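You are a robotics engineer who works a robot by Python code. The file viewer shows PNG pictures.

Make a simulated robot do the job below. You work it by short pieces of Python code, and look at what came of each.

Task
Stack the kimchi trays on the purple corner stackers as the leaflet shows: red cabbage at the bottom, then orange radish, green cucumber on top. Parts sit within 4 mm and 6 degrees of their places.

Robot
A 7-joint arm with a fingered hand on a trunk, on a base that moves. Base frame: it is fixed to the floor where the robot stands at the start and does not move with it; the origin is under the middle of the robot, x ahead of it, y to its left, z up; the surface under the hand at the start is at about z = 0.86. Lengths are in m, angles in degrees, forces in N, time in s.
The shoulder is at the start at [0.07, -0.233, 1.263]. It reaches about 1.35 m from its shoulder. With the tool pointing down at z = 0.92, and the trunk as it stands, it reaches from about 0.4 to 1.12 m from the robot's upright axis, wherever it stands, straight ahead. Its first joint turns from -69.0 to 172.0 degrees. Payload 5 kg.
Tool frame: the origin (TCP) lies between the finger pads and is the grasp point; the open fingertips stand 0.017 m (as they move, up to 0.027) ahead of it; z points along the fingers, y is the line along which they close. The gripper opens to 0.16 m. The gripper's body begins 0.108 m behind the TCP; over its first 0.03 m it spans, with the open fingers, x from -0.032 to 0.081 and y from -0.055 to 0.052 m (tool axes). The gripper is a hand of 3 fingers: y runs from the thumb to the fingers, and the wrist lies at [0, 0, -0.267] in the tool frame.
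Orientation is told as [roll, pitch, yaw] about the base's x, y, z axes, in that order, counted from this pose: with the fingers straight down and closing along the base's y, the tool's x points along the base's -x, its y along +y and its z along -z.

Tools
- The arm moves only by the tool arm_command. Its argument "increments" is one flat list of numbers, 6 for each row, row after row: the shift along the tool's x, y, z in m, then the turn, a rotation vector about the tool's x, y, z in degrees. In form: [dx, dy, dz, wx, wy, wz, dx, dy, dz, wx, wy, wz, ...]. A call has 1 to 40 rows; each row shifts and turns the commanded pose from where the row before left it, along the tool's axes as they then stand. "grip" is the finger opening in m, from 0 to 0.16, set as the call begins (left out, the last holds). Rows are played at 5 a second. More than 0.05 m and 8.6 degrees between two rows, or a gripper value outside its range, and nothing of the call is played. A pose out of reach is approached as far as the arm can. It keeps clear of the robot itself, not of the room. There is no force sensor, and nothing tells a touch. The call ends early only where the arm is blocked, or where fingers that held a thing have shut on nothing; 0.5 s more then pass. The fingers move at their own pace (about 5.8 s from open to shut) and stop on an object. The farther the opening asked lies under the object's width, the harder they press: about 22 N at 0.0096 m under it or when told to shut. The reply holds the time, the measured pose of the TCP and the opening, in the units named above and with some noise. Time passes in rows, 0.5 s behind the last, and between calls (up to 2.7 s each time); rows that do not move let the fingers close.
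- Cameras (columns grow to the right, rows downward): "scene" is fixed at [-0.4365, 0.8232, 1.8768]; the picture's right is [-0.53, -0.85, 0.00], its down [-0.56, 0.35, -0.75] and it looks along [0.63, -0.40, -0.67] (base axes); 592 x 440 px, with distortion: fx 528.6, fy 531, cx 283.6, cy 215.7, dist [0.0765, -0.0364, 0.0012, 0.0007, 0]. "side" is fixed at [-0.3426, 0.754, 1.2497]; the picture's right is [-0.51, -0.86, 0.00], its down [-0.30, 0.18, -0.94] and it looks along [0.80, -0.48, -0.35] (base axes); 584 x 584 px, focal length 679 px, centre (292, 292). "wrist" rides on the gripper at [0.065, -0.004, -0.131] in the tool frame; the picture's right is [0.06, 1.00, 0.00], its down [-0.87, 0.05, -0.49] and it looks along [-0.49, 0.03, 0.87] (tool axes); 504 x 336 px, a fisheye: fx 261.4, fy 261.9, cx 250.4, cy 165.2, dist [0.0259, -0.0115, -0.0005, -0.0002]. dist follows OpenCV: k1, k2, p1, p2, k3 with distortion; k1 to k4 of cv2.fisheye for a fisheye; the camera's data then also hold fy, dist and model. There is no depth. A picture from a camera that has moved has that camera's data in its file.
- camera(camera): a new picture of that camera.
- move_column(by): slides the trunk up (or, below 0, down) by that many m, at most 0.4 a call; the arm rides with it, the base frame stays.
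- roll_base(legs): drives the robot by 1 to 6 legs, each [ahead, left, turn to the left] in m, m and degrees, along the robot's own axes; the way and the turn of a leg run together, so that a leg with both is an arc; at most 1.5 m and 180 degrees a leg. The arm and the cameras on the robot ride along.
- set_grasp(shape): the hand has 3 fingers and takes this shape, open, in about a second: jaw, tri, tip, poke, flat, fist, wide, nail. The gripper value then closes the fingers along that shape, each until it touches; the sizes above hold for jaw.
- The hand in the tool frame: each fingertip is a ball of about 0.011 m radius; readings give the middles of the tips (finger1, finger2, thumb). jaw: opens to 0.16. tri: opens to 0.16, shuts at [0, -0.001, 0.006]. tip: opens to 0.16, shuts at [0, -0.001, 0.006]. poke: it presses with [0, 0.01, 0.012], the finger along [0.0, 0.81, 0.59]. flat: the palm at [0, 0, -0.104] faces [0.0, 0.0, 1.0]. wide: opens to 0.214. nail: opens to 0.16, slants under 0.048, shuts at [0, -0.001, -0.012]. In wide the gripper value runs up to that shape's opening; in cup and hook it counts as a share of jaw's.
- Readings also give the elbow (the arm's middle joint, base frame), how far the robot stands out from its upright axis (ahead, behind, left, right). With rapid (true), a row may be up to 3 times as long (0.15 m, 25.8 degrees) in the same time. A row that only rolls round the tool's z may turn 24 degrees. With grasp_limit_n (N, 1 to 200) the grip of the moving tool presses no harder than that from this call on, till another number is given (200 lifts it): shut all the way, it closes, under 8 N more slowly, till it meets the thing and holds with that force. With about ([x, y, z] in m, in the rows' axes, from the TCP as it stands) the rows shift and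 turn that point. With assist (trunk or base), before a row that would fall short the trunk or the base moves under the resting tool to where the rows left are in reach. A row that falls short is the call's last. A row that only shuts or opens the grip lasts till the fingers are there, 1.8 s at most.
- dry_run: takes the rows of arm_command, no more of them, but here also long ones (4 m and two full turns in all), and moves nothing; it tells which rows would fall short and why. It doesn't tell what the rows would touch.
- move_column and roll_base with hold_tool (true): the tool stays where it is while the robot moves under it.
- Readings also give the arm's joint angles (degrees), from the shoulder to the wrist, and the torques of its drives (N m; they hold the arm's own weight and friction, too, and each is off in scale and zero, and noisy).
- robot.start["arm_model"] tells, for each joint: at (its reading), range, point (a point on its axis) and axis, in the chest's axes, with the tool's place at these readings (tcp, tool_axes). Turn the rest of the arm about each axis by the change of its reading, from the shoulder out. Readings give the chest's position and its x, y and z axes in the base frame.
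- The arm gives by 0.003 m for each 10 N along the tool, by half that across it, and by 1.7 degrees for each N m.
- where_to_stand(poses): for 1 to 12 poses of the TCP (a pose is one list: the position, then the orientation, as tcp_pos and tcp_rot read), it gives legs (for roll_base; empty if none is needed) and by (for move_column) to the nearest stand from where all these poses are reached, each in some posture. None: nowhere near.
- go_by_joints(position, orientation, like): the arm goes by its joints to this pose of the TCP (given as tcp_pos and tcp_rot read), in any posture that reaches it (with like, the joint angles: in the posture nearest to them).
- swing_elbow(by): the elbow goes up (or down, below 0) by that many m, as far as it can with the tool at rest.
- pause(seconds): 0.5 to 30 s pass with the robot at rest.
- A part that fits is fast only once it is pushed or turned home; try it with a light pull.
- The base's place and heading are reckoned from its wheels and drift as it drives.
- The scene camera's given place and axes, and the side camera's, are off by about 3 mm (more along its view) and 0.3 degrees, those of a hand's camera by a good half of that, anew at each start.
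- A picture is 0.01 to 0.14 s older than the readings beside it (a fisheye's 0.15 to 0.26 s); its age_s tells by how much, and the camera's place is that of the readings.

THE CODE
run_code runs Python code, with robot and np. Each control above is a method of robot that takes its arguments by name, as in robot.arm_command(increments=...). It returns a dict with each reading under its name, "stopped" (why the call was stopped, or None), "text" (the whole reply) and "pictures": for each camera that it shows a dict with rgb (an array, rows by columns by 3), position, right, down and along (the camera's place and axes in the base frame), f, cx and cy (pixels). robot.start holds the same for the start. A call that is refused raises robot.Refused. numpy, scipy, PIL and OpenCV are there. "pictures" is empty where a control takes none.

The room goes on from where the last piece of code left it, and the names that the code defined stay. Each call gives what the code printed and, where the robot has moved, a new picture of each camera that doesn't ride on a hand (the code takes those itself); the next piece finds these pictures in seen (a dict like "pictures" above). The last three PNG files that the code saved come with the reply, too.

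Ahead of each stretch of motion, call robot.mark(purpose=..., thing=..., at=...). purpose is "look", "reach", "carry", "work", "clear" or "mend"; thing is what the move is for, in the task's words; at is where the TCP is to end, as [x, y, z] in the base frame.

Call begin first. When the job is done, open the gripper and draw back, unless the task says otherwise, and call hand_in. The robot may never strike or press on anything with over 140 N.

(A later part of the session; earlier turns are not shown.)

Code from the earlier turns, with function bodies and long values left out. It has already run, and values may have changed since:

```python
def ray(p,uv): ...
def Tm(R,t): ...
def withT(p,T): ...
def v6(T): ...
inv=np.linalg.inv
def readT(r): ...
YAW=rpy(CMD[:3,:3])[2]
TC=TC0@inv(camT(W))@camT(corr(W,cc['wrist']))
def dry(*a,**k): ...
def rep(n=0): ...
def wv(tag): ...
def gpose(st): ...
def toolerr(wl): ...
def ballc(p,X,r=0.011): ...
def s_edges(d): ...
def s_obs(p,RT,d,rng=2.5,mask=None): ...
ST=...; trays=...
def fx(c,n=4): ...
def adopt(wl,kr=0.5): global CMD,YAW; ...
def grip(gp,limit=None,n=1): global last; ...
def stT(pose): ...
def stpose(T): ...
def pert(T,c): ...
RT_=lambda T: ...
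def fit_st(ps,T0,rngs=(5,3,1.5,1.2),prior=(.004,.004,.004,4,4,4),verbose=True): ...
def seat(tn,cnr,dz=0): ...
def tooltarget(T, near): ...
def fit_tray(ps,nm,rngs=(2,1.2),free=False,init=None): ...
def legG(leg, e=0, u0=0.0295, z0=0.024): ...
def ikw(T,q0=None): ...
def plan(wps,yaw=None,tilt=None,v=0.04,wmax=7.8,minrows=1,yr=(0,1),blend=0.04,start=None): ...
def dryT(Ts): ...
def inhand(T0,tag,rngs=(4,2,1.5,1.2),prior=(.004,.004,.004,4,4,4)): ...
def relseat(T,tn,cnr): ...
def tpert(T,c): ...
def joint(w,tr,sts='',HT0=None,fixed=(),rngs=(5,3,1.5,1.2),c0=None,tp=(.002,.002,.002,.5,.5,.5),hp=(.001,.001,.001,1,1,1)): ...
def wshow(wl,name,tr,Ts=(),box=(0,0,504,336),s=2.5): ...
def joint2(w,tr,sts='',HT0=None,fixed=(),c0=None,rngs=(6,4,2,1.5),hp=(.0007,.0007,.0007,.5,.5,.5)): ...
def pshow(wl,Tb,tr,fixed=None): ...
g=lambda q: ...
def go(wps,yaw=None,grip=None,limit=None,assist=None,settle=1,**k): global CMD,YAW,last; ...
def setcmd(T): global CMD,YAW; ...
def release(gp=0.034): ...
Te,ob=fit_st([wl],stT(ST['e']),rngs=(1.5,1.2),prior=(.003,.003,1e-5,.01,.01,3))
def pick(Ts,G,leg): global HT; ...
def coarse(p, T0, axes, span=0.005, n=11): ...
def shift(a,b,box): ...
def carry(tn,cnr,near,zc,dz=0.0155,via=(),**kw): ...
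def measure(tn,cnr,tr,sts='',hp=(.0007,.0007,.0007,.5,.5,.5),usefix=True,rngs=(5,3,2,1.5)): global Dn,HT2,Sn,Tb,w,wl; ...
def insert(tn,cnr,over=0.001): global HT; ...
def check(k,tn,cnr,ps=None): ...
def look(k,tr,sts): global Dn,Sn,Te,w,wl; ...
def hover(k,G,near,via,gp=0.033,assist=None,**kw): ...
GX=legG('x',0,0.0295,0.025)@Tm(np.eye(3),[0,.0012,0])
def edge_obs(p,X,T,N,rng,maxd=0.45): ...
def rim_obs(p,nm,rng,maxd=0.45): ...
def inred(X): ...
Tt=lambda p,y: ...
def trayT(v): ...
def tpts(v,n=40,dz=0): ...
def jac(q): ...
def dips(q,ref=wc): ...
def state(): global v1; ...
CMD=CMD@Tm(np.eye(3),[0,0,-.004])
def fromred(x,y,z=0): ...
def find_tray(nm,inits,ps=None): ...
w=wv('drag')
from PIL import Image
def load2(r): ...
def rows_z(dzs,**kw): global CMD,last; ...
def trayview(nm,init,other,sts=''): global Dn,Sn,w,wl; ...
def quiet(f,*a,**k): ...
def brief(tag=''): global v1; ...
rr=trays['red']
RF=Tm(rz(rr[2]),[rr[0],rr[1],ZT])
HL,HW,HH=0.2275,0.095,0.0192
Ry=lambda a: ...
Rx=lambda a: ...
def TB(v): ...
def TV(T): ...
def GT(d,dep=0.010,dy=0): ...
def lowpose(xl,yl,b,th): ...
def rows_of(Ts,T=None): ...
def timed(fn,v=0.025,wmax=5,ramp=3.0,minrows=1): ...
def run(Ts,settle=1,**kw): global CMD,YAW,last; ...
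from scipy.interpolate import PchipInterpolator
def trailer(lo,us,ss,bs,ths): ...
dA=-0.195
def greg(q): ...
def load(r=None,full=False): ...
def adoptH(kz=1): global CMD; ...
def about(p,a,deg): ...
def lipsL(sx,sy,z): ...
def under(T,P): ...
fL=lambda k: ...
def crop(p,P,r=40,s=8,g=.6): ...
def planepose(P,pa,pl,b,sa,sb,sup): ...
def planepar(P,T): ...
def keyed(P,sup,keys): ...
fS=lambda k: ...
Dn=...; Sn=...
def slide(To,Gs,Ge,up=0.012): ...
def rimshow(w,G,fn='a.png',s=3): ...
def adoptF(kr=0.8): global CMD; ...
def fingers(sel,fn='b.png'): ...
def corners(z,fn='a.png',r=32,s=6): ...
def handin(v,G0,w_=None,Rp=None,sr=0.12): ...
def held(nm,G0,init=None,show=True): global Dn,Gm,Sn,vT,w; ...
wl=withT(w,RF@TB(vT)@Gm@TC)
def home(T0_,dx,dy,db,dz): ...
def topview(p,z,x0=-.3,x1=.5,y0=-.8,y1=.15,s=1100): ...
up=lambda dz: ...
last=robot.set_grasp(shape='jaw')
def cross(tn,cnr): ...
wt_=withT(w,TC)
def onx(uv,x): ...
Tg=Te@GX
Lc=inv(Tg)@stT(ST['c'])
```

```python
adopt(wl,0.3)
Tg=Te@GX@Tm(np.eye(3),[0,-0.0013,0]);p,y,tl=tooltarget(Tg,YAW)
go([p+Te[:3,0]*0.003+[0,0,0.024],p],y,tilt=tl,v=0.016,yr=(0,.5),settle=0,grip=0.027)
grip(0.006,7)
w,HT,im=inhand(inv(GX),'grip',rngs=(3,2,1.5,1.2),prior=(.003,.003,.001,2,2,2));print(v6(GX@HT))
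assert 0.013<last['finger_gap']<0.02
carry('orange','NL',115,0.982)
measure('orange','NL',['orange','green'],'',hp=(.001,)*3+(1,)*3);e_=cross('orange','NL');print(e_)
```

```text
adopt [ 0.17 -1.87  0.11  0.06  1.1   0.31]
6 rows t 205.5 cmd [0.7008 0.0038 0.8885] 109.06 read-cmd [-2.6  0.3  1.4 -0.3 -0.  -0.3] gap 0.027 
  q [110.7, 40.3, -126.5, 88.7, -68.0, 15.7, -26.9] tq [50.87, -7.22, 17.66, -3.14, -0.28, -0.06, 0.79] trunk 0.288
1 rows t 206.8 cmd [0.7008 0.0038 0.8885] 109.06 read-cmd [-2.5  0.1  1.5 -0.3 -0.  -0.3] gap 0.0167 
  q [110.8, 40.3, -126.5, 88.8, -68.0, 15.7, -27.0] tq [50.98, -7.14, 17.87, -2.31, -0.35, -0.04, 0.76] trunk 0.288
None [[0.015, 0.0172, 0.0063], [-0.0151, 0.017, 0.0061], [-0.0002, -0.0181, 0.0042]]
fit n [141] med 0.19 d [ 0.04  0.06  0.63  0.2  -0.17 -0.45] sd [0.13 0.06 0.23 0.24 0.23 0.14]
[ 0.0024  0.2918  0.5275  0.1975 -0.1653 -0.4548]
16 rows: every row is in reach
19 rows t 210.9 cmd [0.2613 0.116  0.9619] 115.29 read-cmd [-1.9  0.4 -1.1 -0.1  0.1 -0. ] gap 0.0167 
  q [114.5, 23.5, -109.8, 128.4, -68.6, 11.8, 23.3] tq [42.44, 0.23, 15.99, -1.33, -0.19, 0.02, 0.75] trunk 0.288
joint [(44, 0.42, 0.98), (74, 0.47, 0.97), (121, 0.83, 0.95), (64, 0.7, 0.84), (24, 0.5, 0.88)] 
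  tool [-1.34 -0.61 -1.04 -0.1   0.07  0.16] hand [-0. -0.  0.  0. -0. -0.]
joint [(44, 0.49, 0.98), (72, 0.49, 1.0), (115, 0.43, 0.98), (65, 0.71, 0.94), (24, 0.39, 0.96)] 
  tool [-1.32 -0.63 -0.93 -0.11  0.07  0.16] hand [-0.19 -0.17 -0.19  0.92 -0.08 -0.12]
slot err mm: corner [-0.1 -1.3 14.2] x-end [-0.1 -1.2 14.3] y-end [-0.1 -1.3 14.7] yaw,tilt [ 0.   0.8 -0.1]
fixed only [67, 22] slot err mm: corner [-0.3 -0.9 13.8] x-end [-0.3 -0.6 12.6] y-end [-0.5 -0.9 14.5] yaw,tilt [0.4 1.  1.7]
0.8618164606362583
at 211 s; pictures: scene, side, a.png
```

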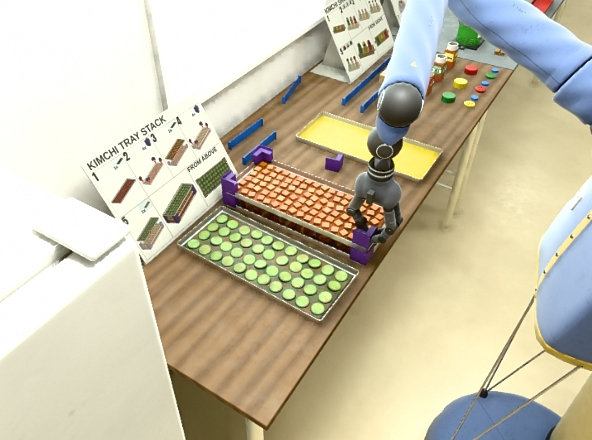

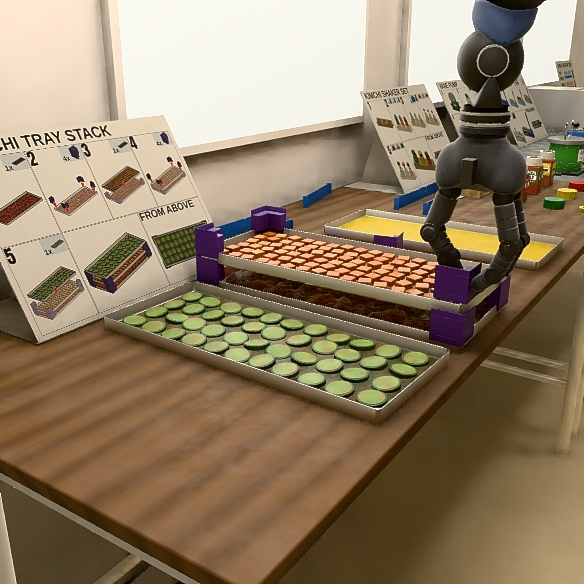

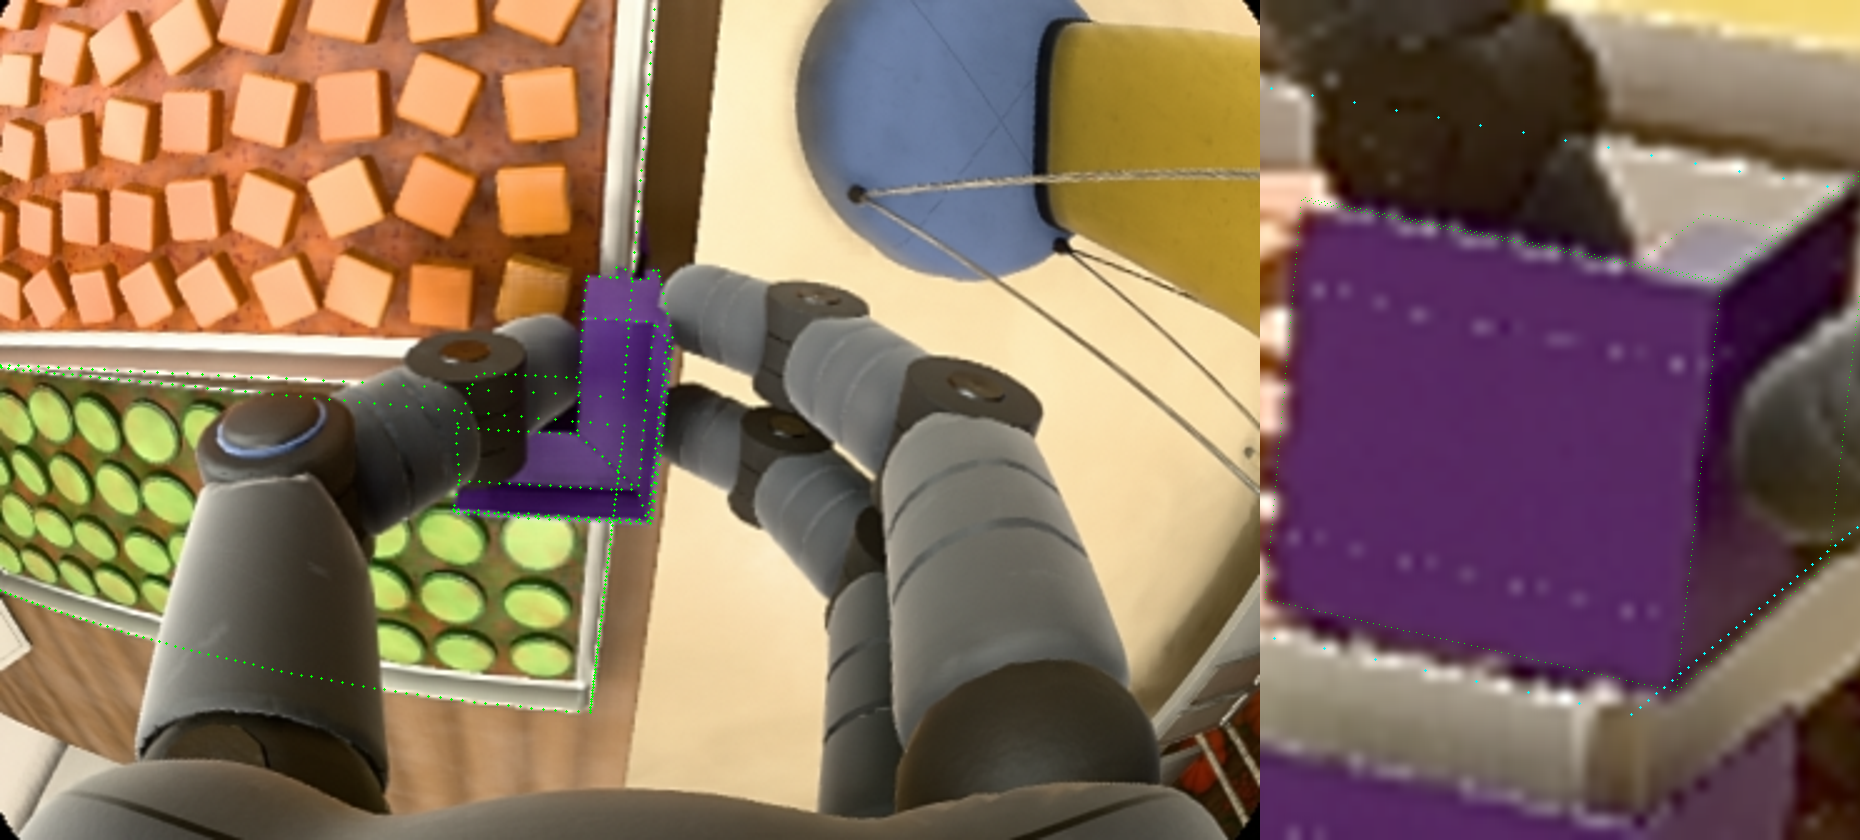

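```python
insert('orange','NL',0.0008);measure('orange','NL',['orange','green'],'',hp=(.001,)*3+(1,)*3);cross('orange','NL');print(load())
```

```text
adopt [-1.32 -0.63 -0.93 -0.11  0.07  0.16]
7 rows t 212.3 cmd [0.2615 0.1159 0.9459] 115.41 read-cmd [-0.7  2.   0.3 -0.3 -0.5 -0.1] gap 0.0163 
  q [113.3, 23.2, -110.4, 127.7, -68.5, 11.0, 22.7] tq [43.15, 0.15, 16.44, -0.75, -0.12, -0.1, 0.79] trunk 0.288
joint [(34, 0.4, 0.85), (74, 0.48, 0.93), (117, 0.5, 0.98), (53, 0.58, 0.96), (15, 0.56, 0.87)] 
  tool [ 0.68 -0.13  2.1  -0.12 -0.54  0.04] hand [ 0.  0. -0. -0.  0.  0.]
joint [(31, 0.27, 0.9), (71, 0.47, 0.93), (115, 0.37, 0.99), (54, 0.49, 0.96), (14, 0.5, 0.93)] 
  tool [ 0.63  0.09  2.05 -0.15 -0.46  0.02] hand [ 0.14  0.    0.18 -0.53  0.03  0.13]
slot err mm: corner [0.5 0.5 1.4] x-end [0.5 0.6 1.6] y-end [0.4 0.5 1.3] yaw,tilt [ 0.2 -0.2 -0.3]
fixed only [53, 12] slot err mm: corner [-0.9  0.   1.9] x-end [-0.9  0.2  1.5] y-end [-1.1  0.   1.6] yaw,tilt [ 0.3 -0.4  0.5]
[ 0.17 -0.5   0.31  0.18  0.26 -0.04]
at 212 s; pictures: scene, side, a.png
```

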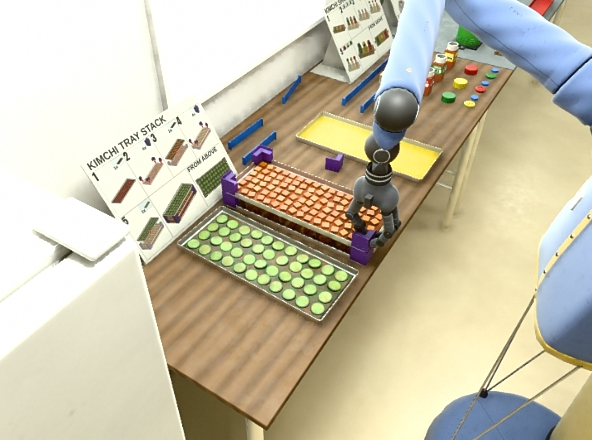

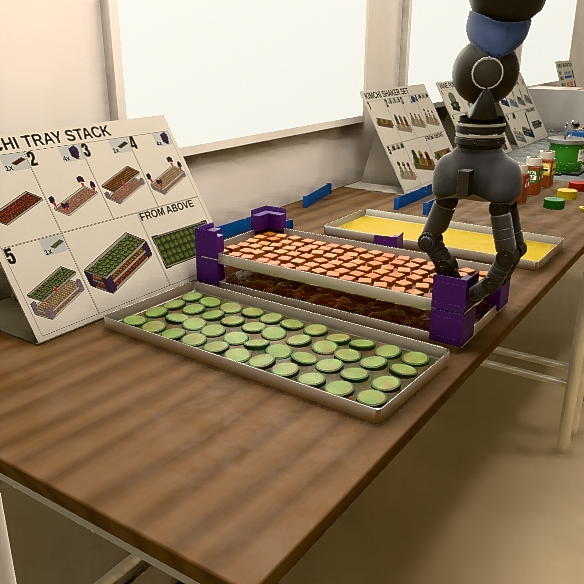

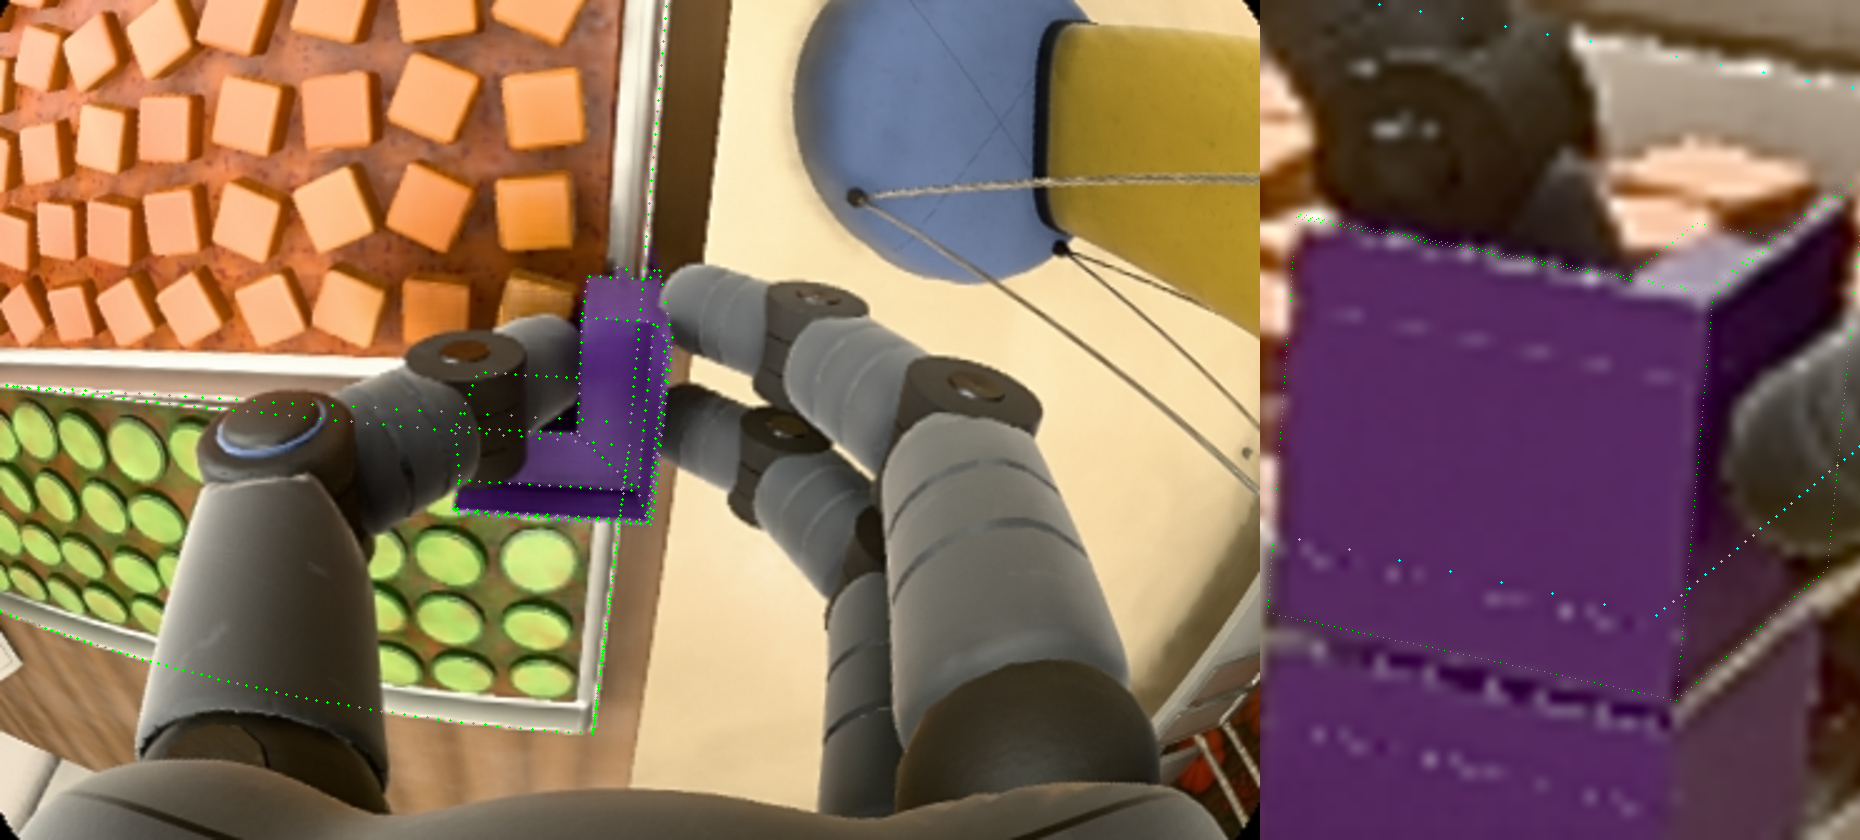

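```python
ST['a']=stpose(seat('orange','NL'))
release(0.030);hover('c',GX,125,[CMD[:3,3]+[0,0,0.062]],yr=(.14,.9),blend=0.025)
look('c',['orange'],'cf');print(toolerr(wl));check('a','orange','NL');check('g','orange','FL');check('f','orange','FR')
```

```text
1 rows t 213.5 cmd [0.2615 0.1159 0.9459] 115.41 read-cmd [-0.8  2.   0.3 -0.3 -0.5 -0.1] gap 0.0309 
  q [113.3, 23.2, -110.4, 127.7, -68.5, 11.0, 22.7] tq [42.85, 0.04, 16.39, -0.94, -0.24, 0.02, 0.76] trunk 0.288
None [[0.0149, 0.025, 0.0053], [-0.0148, 0.0262, 0.0069], [-0.0005, -0.0267, 0.0036]]
14 rows: every row is in reach
17 rows t 217.0 cmd [ 0.6323 -0.0707  0.9405] 124.71 read-cmd [-1.1 -0.7  2.3 -0.  -0.1 -0.3] gap 0.0348 
  q [118.3, 49.8, -126.1, 104.5, -72.4, 13.5, -38.0] tq [42.13, -12.81, 18.21, -1.58, -0.26, -0.04, 0.8] trunk 0.288
joint [(31, 0.68, 0.94), (124, 0.39, 1.0), (67, 0.46, 0.99)] 
  tool [-0.29 -1.55  2.18  0.23  0.56 -0.29] hand [0. 0. 0. 0. 0. 0.]
fit n [125] med 0.19 d [ 0.02 -0.04  0.    0.    0.    0.2 ] sd [0.06 0.07 0.01 0.01 0.01 0.2 ]
[-0.2859 -1.5489  2.1756  0.2335  0.5552 -0.2871]
a NL [62, 20] slot err mm: corner [-0.1  0.5  0.4] x-end [-0.1  0.8  0.4] y-end [-0.4  0.5  0.4] yaw,tilt [ 0.6 -0.   0. ]
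g FL [45, 21] slot err mm: corner [-0.9  1.9 -0.2] x-end [-0.9  2.  -0.4] y-end [-0.9  1.9  0. ] yaw,tilt [0.1 0.3 0.3]
f FR [68, 32] slot err mm: corner [ 0.  -0.2  0.4] x-end [ 0.  -0.2  0.1] y-end [ 0.  -0.2  0.1] yaw,tilt [-0.1 -0.4  0.5]
at 217 s; pictures: scene, side, a.png
```

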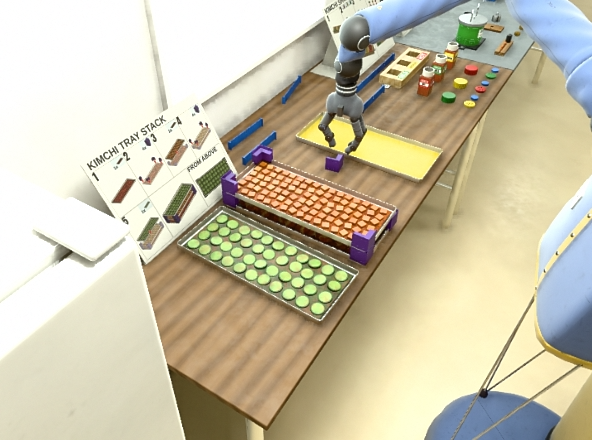

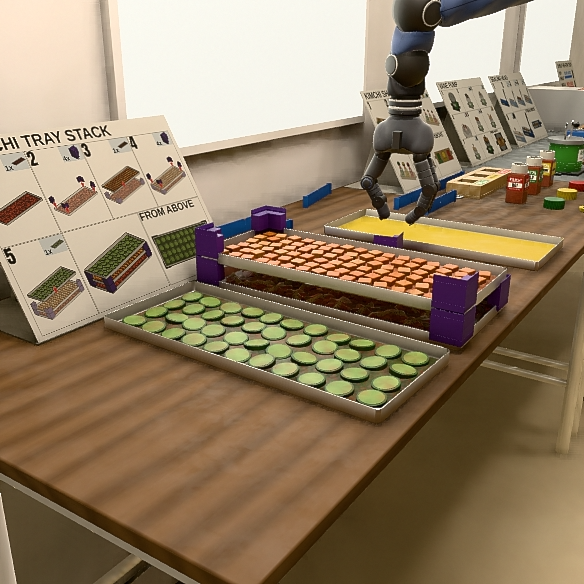

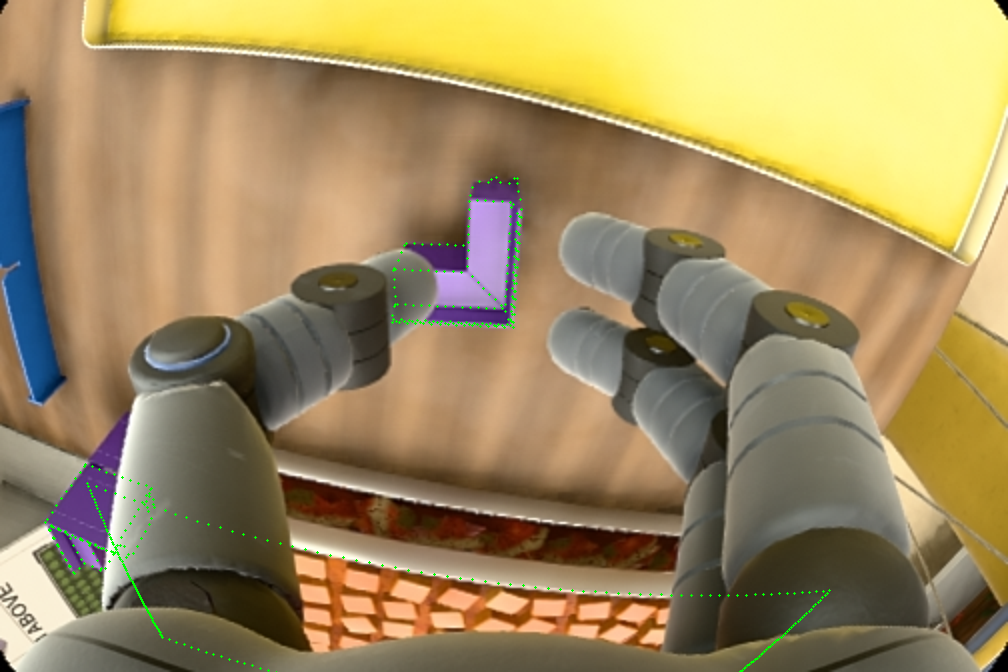

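```python
adopt(wl,0.3);im=pick(Te,GX,'x');print(v6(GX@HT))
assert 0.013<last['finger_gap']<0.02
carry('orange','NR',205,0.972)
measure('orange','NR',['orange'],'a',hp=(.001,)*3+(1,)*3);e_=cross('orange','NR');print(e_)
```

```text
adopt [-0.29 -1.55  2.18  0.23  0.56 -0.29]
6 rows t 218.6 cmd [ 0.6323 -0.0707  0.8885] 124.9 read-cmd [-0.1 -0.1 -1.1 -0.1 -0.1 -0.5] gap 0.0348 
  q [114.3, 49.4, -127.4, 103.8, -68.6, 10.3, -37.7] tq [42.71, -10.5, 18.4, -0.47, -0.21, -0.03, 0.71] trunk 0.288
1 rows t 219.6 cmd [ 0.6323 -0.0707  0.8885] 124.9 read-cmd [-0.   0.1 -1.2 -0.  -0.1 -0.5] gap 0.0158 
  q [114.3, 49.4, -127.3, 103.8, -68.6, 10.3, -37.7] tq [43.38, -11.56, 18.24, -0.81, -0.4, 0.02, 0.79] trunk 0.288
None [[0.0152, 0.0175, 0.0055], [-0.0149, 0.0176, 0.0062], [-0.0004, -0.0203, 0.0044]]
fit n [154] med 0.2 d [-0.17  0.76  1.51  0.07  0.24 -0.13] sd [0.15 0.06 0.25 0.25 0.26 0.15]
[-0.3387  0.8342  1.5593  0.0653  0.245  -0.1342]
15 rows: every row is in reach
18 rows t 223.3 cmd [ 0.3491 -0.0216  0.9611] 204.97 read-cmd [-1.6  1.7 -0.7 -0.1 -0.3 -0.1] gap 0.016 
  q [121.8, 39.8, -121.0, 135.3, -67.1, 9.7, -78.6] tq [36.74, -7.43, 14.66, -1.35, -0.21, 0.06, 0.74] trunk 0.288
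joint [(33, 0.48, 0.91), (138, 0.42, 0.93), (115, 1.84, 0.55), (50, 0.61, 0.94), (23, 0.31, 0.96)] 
  tool [ 0.59 -0.46 -1.4  -0.54 -0.43  0.4 ] hand [-0. -0.  0.  0. -0. -0.]
joint [(30, 0.26, 1.0), (133, 0.4, 0.94), (146, 0.36, 0.99), (47, 0.6, 0.89), (23, 0.33, 1.0)] 
  tool [ 0.78 -0.57 -2.26 -0.31 -0.17  0.41] hand [-0.24 -0.56  0.58  1.62 -0.66 -0.24]
slot err mm: corner [ 0.6 -0.9 13.4] x-end [ 0.6 -0.7 13.9] y-end [ 0.4 -0.9 14.3] yaw,tilt [ 0.2  1.3 -0.7]
fixed only [49, 23] slot err mm: corner [ 0.6 -0.8 13.2] x-end [ 0.6 -0.8 13.6] y-end [ 0.6 -0.8 14. ] yaw,tilt [ 0.1  1.1 -0.5]
0.2148925476145311
at 223 s; pictures: scene, side, a.png
```

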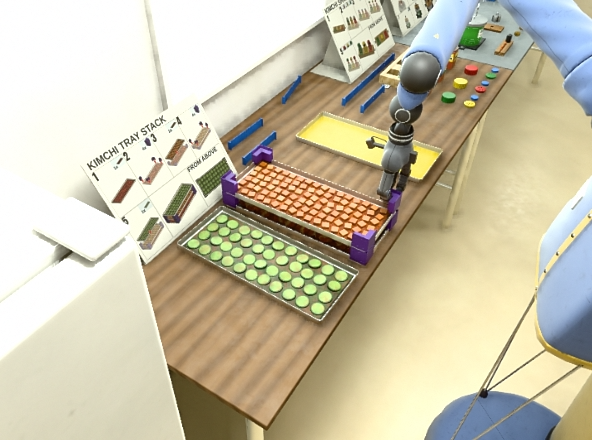

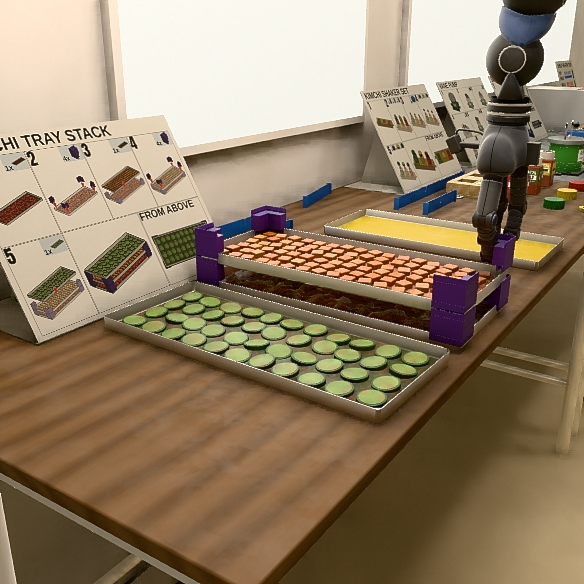

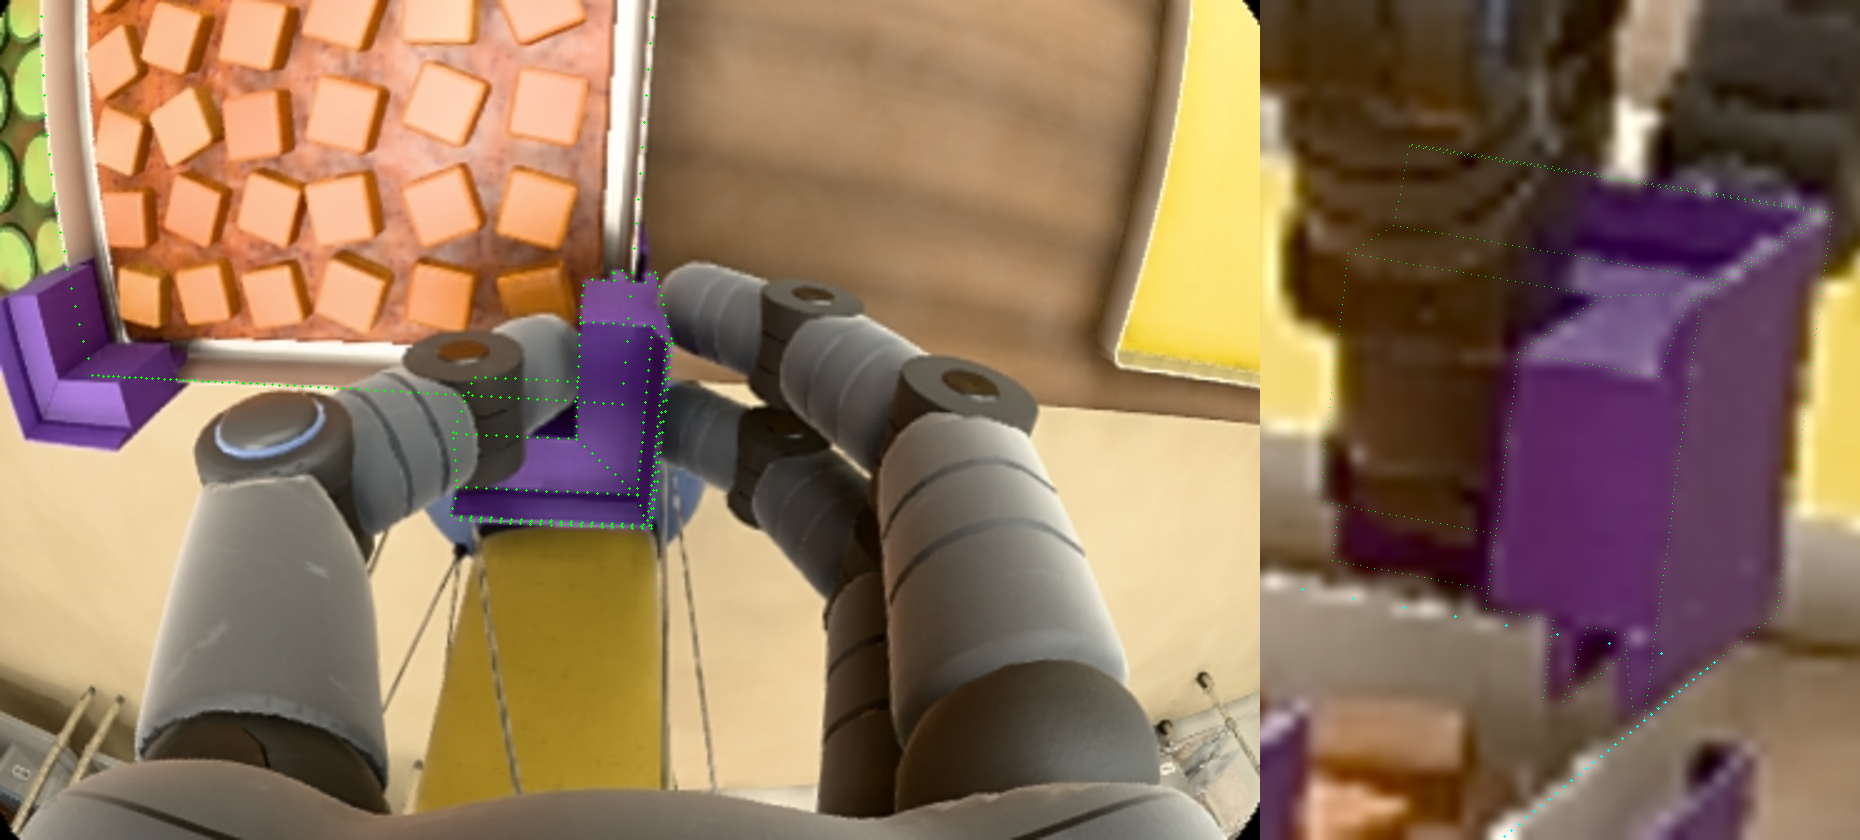

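```python
insert('orange','NR',0.0012);measure('orange','NR',['orange'],'a',hp=(.001,)*3+(1,)*3);cross('orange','NR');print(load())
vg=fit_tray([Dn,Sn],'green');trays['green']=vg[:3].copy();print(TB(vg))
```

```text
adopt [ 0.78 -0.57 -2.26 -0.31 -0.17  0.41]
7 rows t 224.8 cmd [ 0.3491 -0.021   0.9439] 205.21 read-cmd [-1.2  2.4  1.1  0.  -0.1 -0.7] gap 0.0161 
  q [120.4, 38.3, -121.4, 134.4, -67.5, 9.3, -78.0] tq [37.36, -7.57, 14.5, -1.0, -0.16, -0.1, 0.71] trunk 0.288
joint [(20, 0.3, 0.95), (108, 0.55, 0.99), (147, 0.67, 0.97), (50, 0.51, 0.86), (23, 0.4, 0.96)] 
  tool [ 1.09  0.    1.51 -0.04 -0.07 -0.3 ] hand [-0. -0.  0.  0. -0.  0.]
joint [(19, 0.47, 1.0), (106, 0.54, 1.0), (149, 0.35, 0.99), (50, 0.49, 0.94), (24, 0.26, 0.92)] 
  tool [ 0.89 -0.12  0.83  0.14  0.06 -0.37] hand [ 0.13 -0.09  0.53  0.36 -0.3   0.06]
slot err mm: corner [ 1.  -0.2  0. ] x-end [ 1.  -0.4  0.2] y-end [ 1.3 -0.2  0.4] yaw,tilt [-0.3  0.5 -0.3]
fixed only [49, 23] slot err mm: corner [ 1.1 -0.1  0.2] x-end [ 1.1 -0.4  0.3] y-end [ 1.3 -0.1  0.2] yaw,tilt [-0.4  0.  -0.2]
[ 0.84  1.18 -1.9  -0.16  0.14  0.03]
tray green [ 0.4017  0.3452 22.9957  0.8772  0.      0.    ] n [86, 98] med 0.09 inl 1.0
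[[ 0.9996  0.0298  0.     -0.0003]
 [-0.0298  0.9996 -0.      0.2186]
 [-0.      0.      1.     -0.    ]
 [ 0.      0.      0.      1.    ]]
at 225 s; pictures: scene, side, a.png
```

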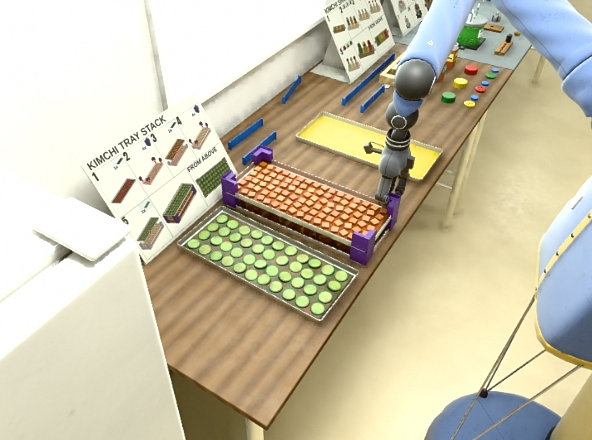

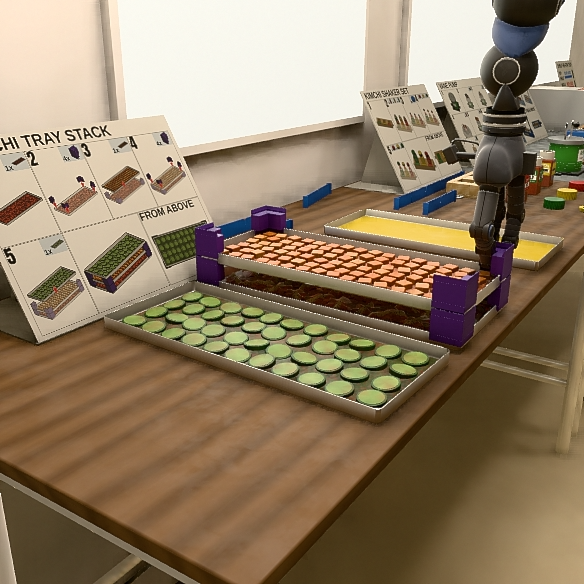

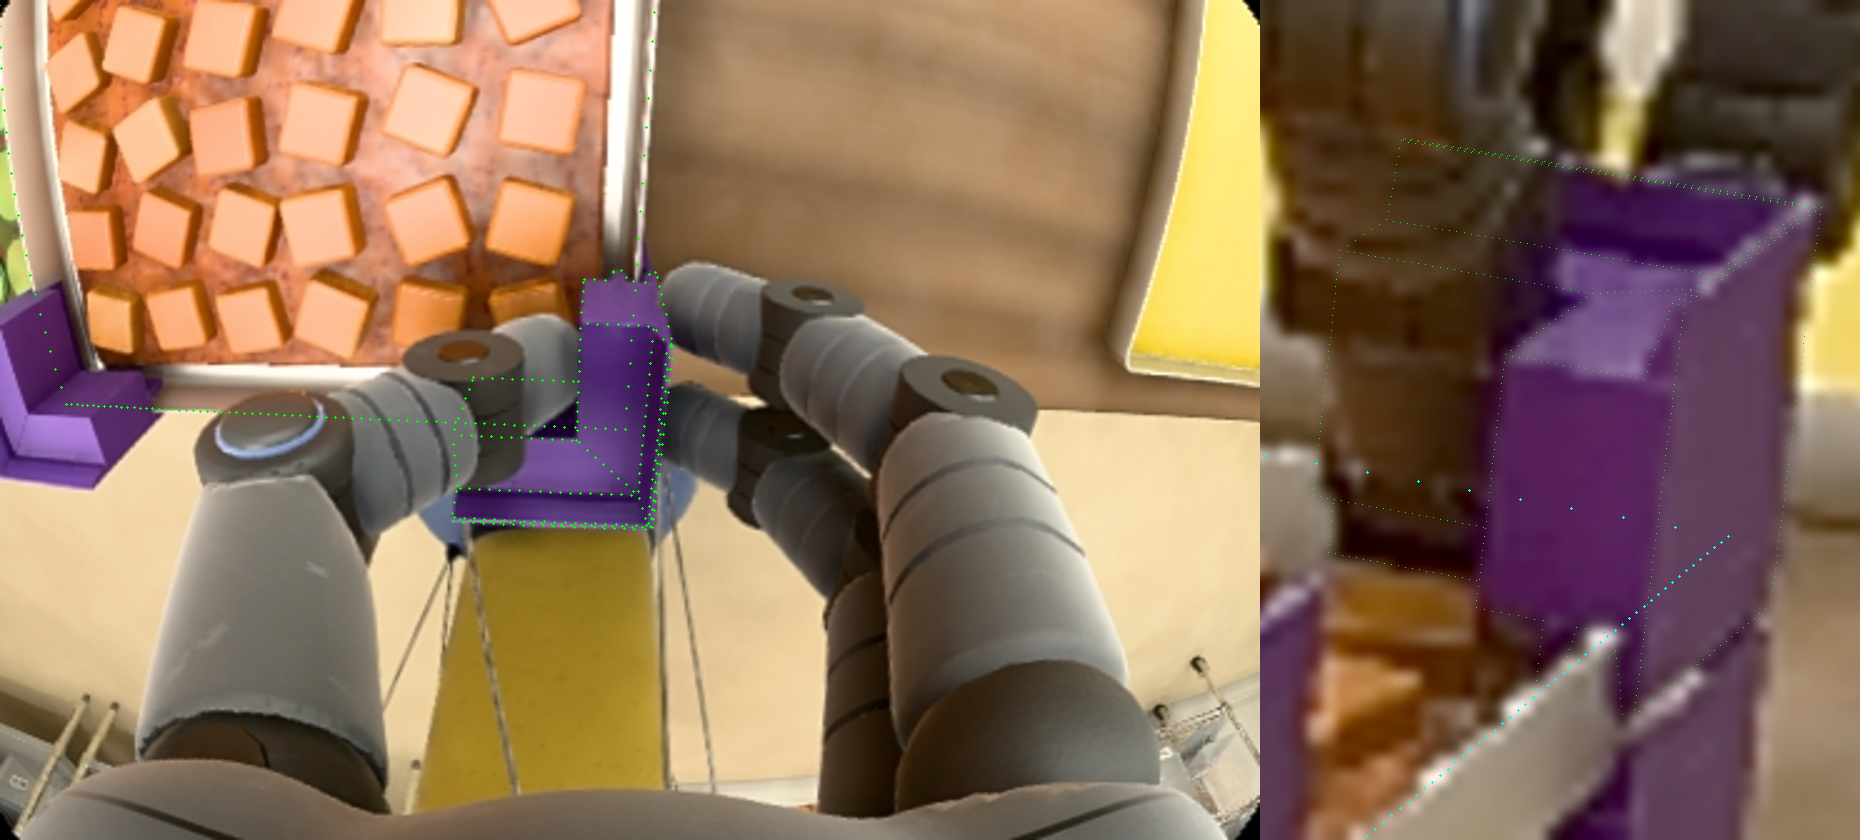

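```python
ST['c']=stpose(seat('orange','NR'))
robot.mark(purpose='clear',thing='purple corner stacker',at=(CMD[:3,3]+[0,0,.062]).tolist())
run([up(d) for d in (0,.008,.028,.05,.062)],settle=0,grip=0.030)
last=robot.set_grasp(shape='wide');rep()
Tgn=TB(vg);Gw=RF@Tgn@GT(dA,-0.017,0.006)
robot.mark(purpose='reach',thing='green cucumber tray',at=(RF@Tgn@GT(dA))[:3,3].tolist())
go([(RF@Tgn@[dA,.028,.148,1])[:3],Gw[:3,3]],vg[2]+180,tilt=(0,0),grip=0.197,limit=200,blend=0.025,v=0.035,settle=3)
held('green',GT(dA,-0.017,0.006),init=vg)
for k,cn_ in (('a','NL'),('c','NR'),('g','FL'),('f','FR')): check(k,'orange',cn_)
wl,_=joint2(w,['green','orange'],'a');print(toolerr(wl),last['fingertips'])
wshow(wl,'a.png',['green'],[],s=2)
```

```text
5 rows t 227.2 cmd [ 0.3491 -0.021   1.0059] 205.21 read-cmd [-2.1  3.7 -1.8  0.1 -0.2 -0.7] gap 0.0289 
  q [126.0, 39.1, -119.3, 134.6, -69.1, 16.2, -78.0] tq [36.01, -9.07, 14.77, -2.86, -0.43, -0.04, 0.73] trunk 0.288
0 rows t 228.1 cmd [ 0.3491 -0.021   1.0059] 205.21 read-cmd [-2.2  3.5 -2.   0.  -0.1 -0.7] gap 0.1691 
  q [126.0, 39.1, -119.3, 134.6, -69.1, 16.2, -78.0] tq [36.32, -8.6, 14.83, -2.57, -0.52, -0.02, 0.76] trunk 0.288
18 rows t 231.9 cmd [0.2199 0.2745 0.8942] 203.0 read-cmd [ 2.4  5.7  0.8  0.2 -0.1 -0.7] gap 0.198 
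  q [111.1, 5.4, -115.0, 110.1, -61.9, 11.7, -63.8] tq [47.83, 5.02, 16.68, -1.74, -0.34, 0.04, 0.75] trunk 0.288
tray green [ 0.4017  0.3452 22.9828  0.8772  0.0896 -0.0122] n [84, 90] med 0.1 inl 1.0
hand in tray: x -191.5 y 6.4 depth -18.6 rot [-0.07 -0.15 -0.52] (84, 0.24) load [-0.08  0.53 -0.24 -0.24 -0.03 -0.  ]
cog [-0.0003  0.2186 -0.    ] beta -1.72 corners NL,NR,FL,FR [[-224.9, 320.4, 0.1], [-230.6, 130.5, -0.2], [229.9, 306.8, 0.2], [224.2, 116.9, -0.1]]
tool - cmd [ 3.08  1.74  1.56  0.08 -0.14 -0.53]
a NL [40, 21] slot err mm: corner [0.2 0.3 0.7] x-end [0.2 0.6 1. ] y-end [-0.1  0.3  0.4] yaw,tilt [ 0.4 -0.4 -0.5]
c NR [79, 33] slot err mm: corner [0.7 0.3 0.7] x-end [0.7 0.1 0.6] y-end [0.9 0.3 0.3] yaw,tilt [-0.2 -0.6  0. ]
g FL [45, 22] slot err mm: corner [-1.   1.7  0.3] x-end [-1.   1.8 -0.1] y-end [-1.1  1.7  0.1] yaw,tilt [ 0.2 -0.3  0.6]
f FR [66, 31] slot err mm: corner [ 0.  -0.1  0.4] x-end [ 0.  -0.1  0.1] y-end [ 0.  -0.1  0.2] yaw,tilt [-0.  -0.3  0.5]
joint [(84, 0.26, 1.0), (9, 0.52, 1.0), (25, 0.2, 0.96)] 
  tool [ 2.95  1.52  1.34  0.23 -0.29 -0.6 ] hand [0. 0. 0. 0. 0. 0.]
[ 2.9538  1.5185  1.3435  0.2339 -0.2891 -0.5998] [[0.0149, 0.1085, -0.0057], [-0.0157, 0.1089, -0.006], [-0.0001, -0.1113, -0.0085]]
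at 232 s; pictures: scene, side, a.png
```

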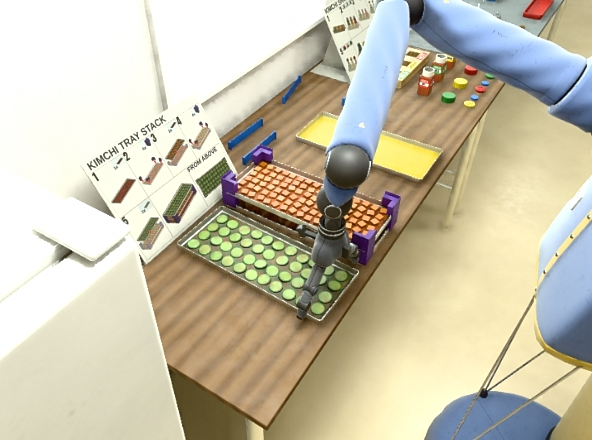

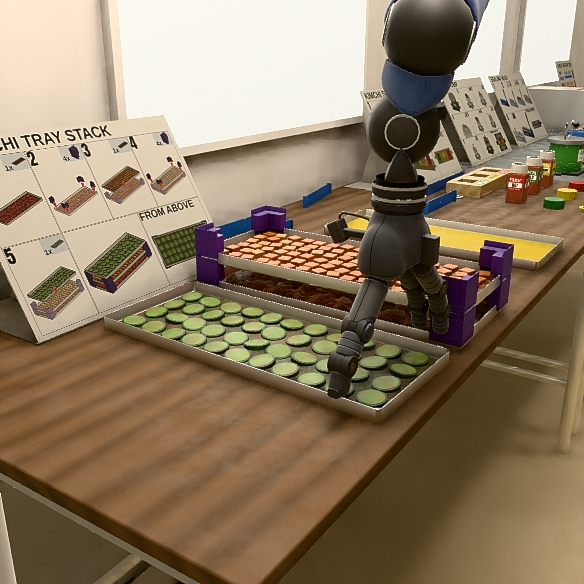

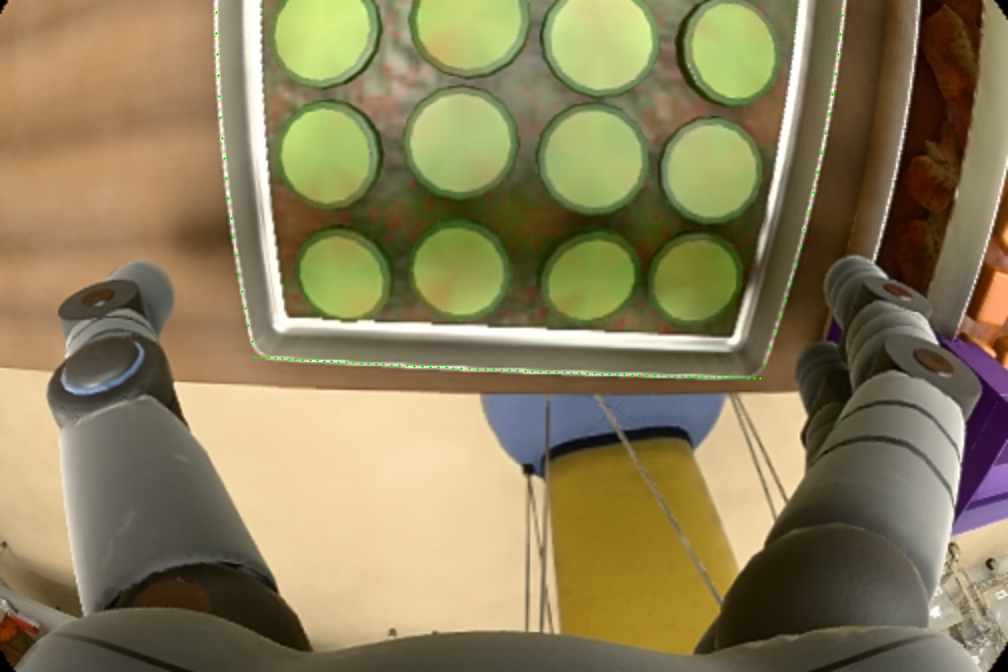

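```python
adoptF(0.7);Tgn=TB(vg)
Gw=RF@Tgn@GT(dA,0.0103,-0.0003)
go([Gw[:3,3]+[0,0,0.016],Gw[:3,3]],vg[2]+180,tilt=(0,0),blend=0.004,v=0.009,yr=(0,.4),settle=2)
held('green',GT(dA,0.0103,0),init=vg)
lo=Tgn@[HL,0,0,1];b0=vg[2]-rr[2]
KA=np.array([[0,lo[0],lo[1],b0,0],[.25,.125,.33,4,.15],[.5,.02,.428,17,.3],[.56,.008,.436,21,2],[.78,.008,.436,34,17],[1,.008,.436,60.2,18]]);fA=PchipInterpolator(KA[:,0],KA[:,1:])
Z2=0.1040;obst=np.vstack([lipsL(-1,1,Z2),lipsL(1,1,Z2)])
for k in np.linspace(0,1,21):
    T=lowpose(*fA(k));L=obst@inv(T).T;gap=np.maximum(np.maximum(abs(L[:,0])-HL,abs(L[:,1])-HW),-L[:,2]).min()
    print(round(k,2),np.round(fA(k),3),'cog',T[:2,3].round(3),'max x',max((T@[HL,s_*HW,0,1])[0] for s_ in(1,-1)).round(3),'gap',round(gap*1e3))
print(robot.dry_run(increments=rows_of([RF@lowpose(*fA(k))@GT(dA) for k in np.linspace(0,1,25)]).ravel().tolist())['text'])
```

```text
8 rows t 233.8 cmd [0.2224 0.2687 0.8669] 203.0 read-cmd [-1.8  4.2 -0.7  0.2 -0.1 -0.2] gap 0.198 
  q [109.0, 5.4, -116.3, 110.5, -61.1, 9.1, -64.2] tq [47.27, 5.76, 16.76, -1.07, -0.25, 0.09, 0.75] trunk 0.288
tray green [ 0.4017  0.3451 23.013   0.8772  0.099  -0.0238] n [83, 86] med 0.09 inl 1.0
hand in tray: x -195.5 y -0.2 depth 10.4 rot [-0.04  0.02 -0.  ] (82, 0.24) load [ 0.56 -0.46 -0.03  0.18  0.28 -0.  ]
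cog [-0.0004  0.2186 -0.0001] beta -1.69 corners NL,NR,FL,FR [[-225.0, 320.2, 0.0], [-230.6, 130.3, -0.3], [229.8, 306.8, 0.2], [224.2, 116.9, -0.1]]
tool - cmd [-0.47 -0.2  -0.29  0.06  0.02  0.02]
0.0 [ 0.227  0.212 -1.705  0.   ] cog [-0.     0.219] max x 0.23 gap 18
0.05 [ 0.207  0.237 -1.102  0.03 ] cog [-0.021  0.241] max x 0.209 gap 43
0.1 [ 0.187  0.262 -0.162  0.06 ] cog [-0.041  0.262] max x 0.187 gap 68
0.15 [0.166 0.285 1.047 0.09 ] cog [-0.061  0.281] max x 0.168 gap 84
0.2 [0.146 0.308 2.457 0.12 ] cog [-0.082  0.298] max x 0.15 gap 98
0.25 [0.125 0.33  4.    0.15 ] cog [-0.102  0.314] max x 0.132 gap 111
0.3 [0.103 0.352 5.888 0.173] cog [-0.123  0.329] max x 0.113 gap 123
0.35 [0.079 0.376 8.279 0.189] cog [-0.146  0.343] max x 0.093 gap 134
0.4 [ 0.056  0.397 11.027  0.209] cog [-0.167  0.354] max x 0.074 gap 143
0.45 [ 0.036  0.415 13.984  0.242] cog [-0.185  0.36 ] max x 0.059 gap 148
0.5 [ 0.02   0.428 17.     0.3  ] cog [-0.198  0.361] max x 0.048 gap 147
0.55 [ 0.009  0.436 20.347  1.618] cog [-0.205  0.357] max x 0.042 gap 138
0.6 [ 0.008  0.436 23.36   4.25 ] cog [-0.2    0.346] max x 0.046 gap 120
0.65 [ 0.008  0.436 26.02   8.458] cog [-0.194  0.337] max x 0.05 gap 103
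0.7 [ 0.008  0.436 28.707 12.903] cog [-0.186  0.329] max x 0.054 gap 86
0.75 [ 0.008  0.436 31.797 16.18 ] cog [-0.178  0.321] max x 0.058 gap 66
0.8 [ 0.008  0.436 35.669 17.164] cog [-0.169  0.309] max x 0.063 gap 40
0.85 [ 0.008  0.436 40.576 17.517] cog [-0.157  0.295] max x 0.07 gap 18
0.9 [ 0.008  0.436 46.404 17.779] cog [-0.141  0.279] max x 0.077 gap 16
0.95 [ 0.008  0.436 52.998 17.943] cog [-0.122  0.263] max x 0.084 gap 20
1.0 [ 0.008  0.436 60.2   18.   ] cog [-0.1    0.248] max x 0.09 gap 21
every row is in reach
fingertips at the last pose, as now bent (base frame): [[0.395, 0.165, 1.001], [0.392, 0.137, 1.01], [0.174, 0.169, 1.007]]
at 234 s; pictures: scene, side
```

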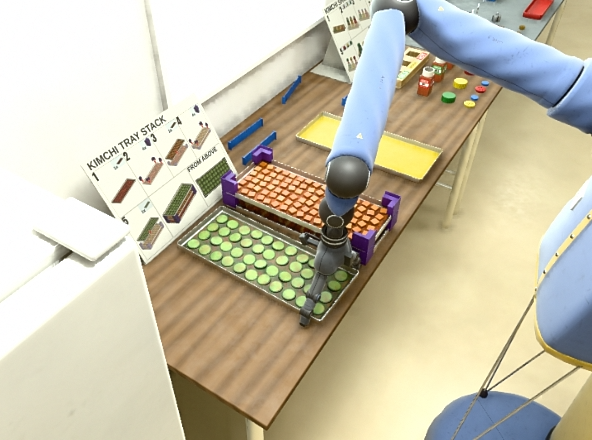

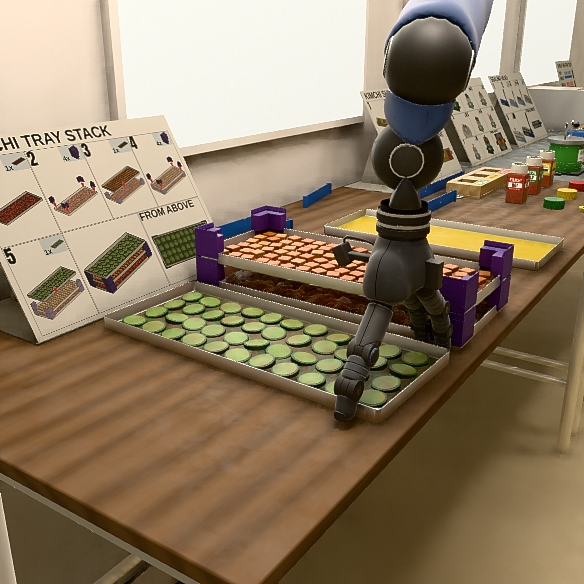

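```python
adoptF(0.5);GA=inv(RF@Tgn)@CMD
robot.mark(purpose='carry',thing='green cucumber tray',at=(RF@[-0.193,0.085,0.118,1])[:3].tolist())
grip(0,200)
run(timed(lambda k:RF@lowpose(*fA(.6*k))@GA,v=0.02,wmax=2.5,ramp=3),settle=2);held('green',Gm)
Image.fromarray(w['rgb']).resize((1008,672),Image.LANCZOS).save('a.png')
```

```text
1 rows t 234.8 cmd [0.2219 0.2685 0.8666] 203.0 read-cmd [-0.3  2.6  0.7  0.1 -0.2 -0.2] gap 0.1894 
  q [109.1, 5.4, -116.2, 110.5, -61.1, 9.2, -64.2] tq [46.23, 4.02, 15.97, -0.86, -0.1, 0.03, 0.79] trunk 0.288
None [[0.0151, 0.106, -0.0031], [-0.0148, 0.1052, -0.0027], [-0.0001, -0.1053, -0.0028]]
20 rows t 239.6 cmd [0.0372 0.2326 0.898 ] 228.07 read-cmd [-0.2  4.5 -0.2 -0.2  0.  -0.9] gap 0.1867 
  q [111.4, -4.8, -108.9, 119.5, -60.5, 12.8, -68.7] tq [44.32, 9.42, 19.23, -1.99, 0.16, -0.15, 0.4] trunk 0.288
tray green [ 0.1699  0.3773 47.2251  0.8927 -0.0732  3.9677] n [79, 81] med 0.14 inl 0.99
hand in tray: x -195.1 y -1.1 depth 8.9 rot [-0.03  0.34  0.08] (58, 0.25) load [ 1.5   1.49  6.52 -0.07  0.09  0.35]
cog [-0.1987  0.3442  0.0155] beta 22.52 corners NL,NR,FL,FR [[-444.8, 345.0, 31.1], [-372.0, 169.5, 31.4], [-25.5, 518.8, -0.4], [47.3, 343.3, -0.1]]
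tool - cmd [ 0.94  0.67 -0.69 -0.13 -0.06 -0.75]
at 240 s; pictures: scene, side, a.png
```

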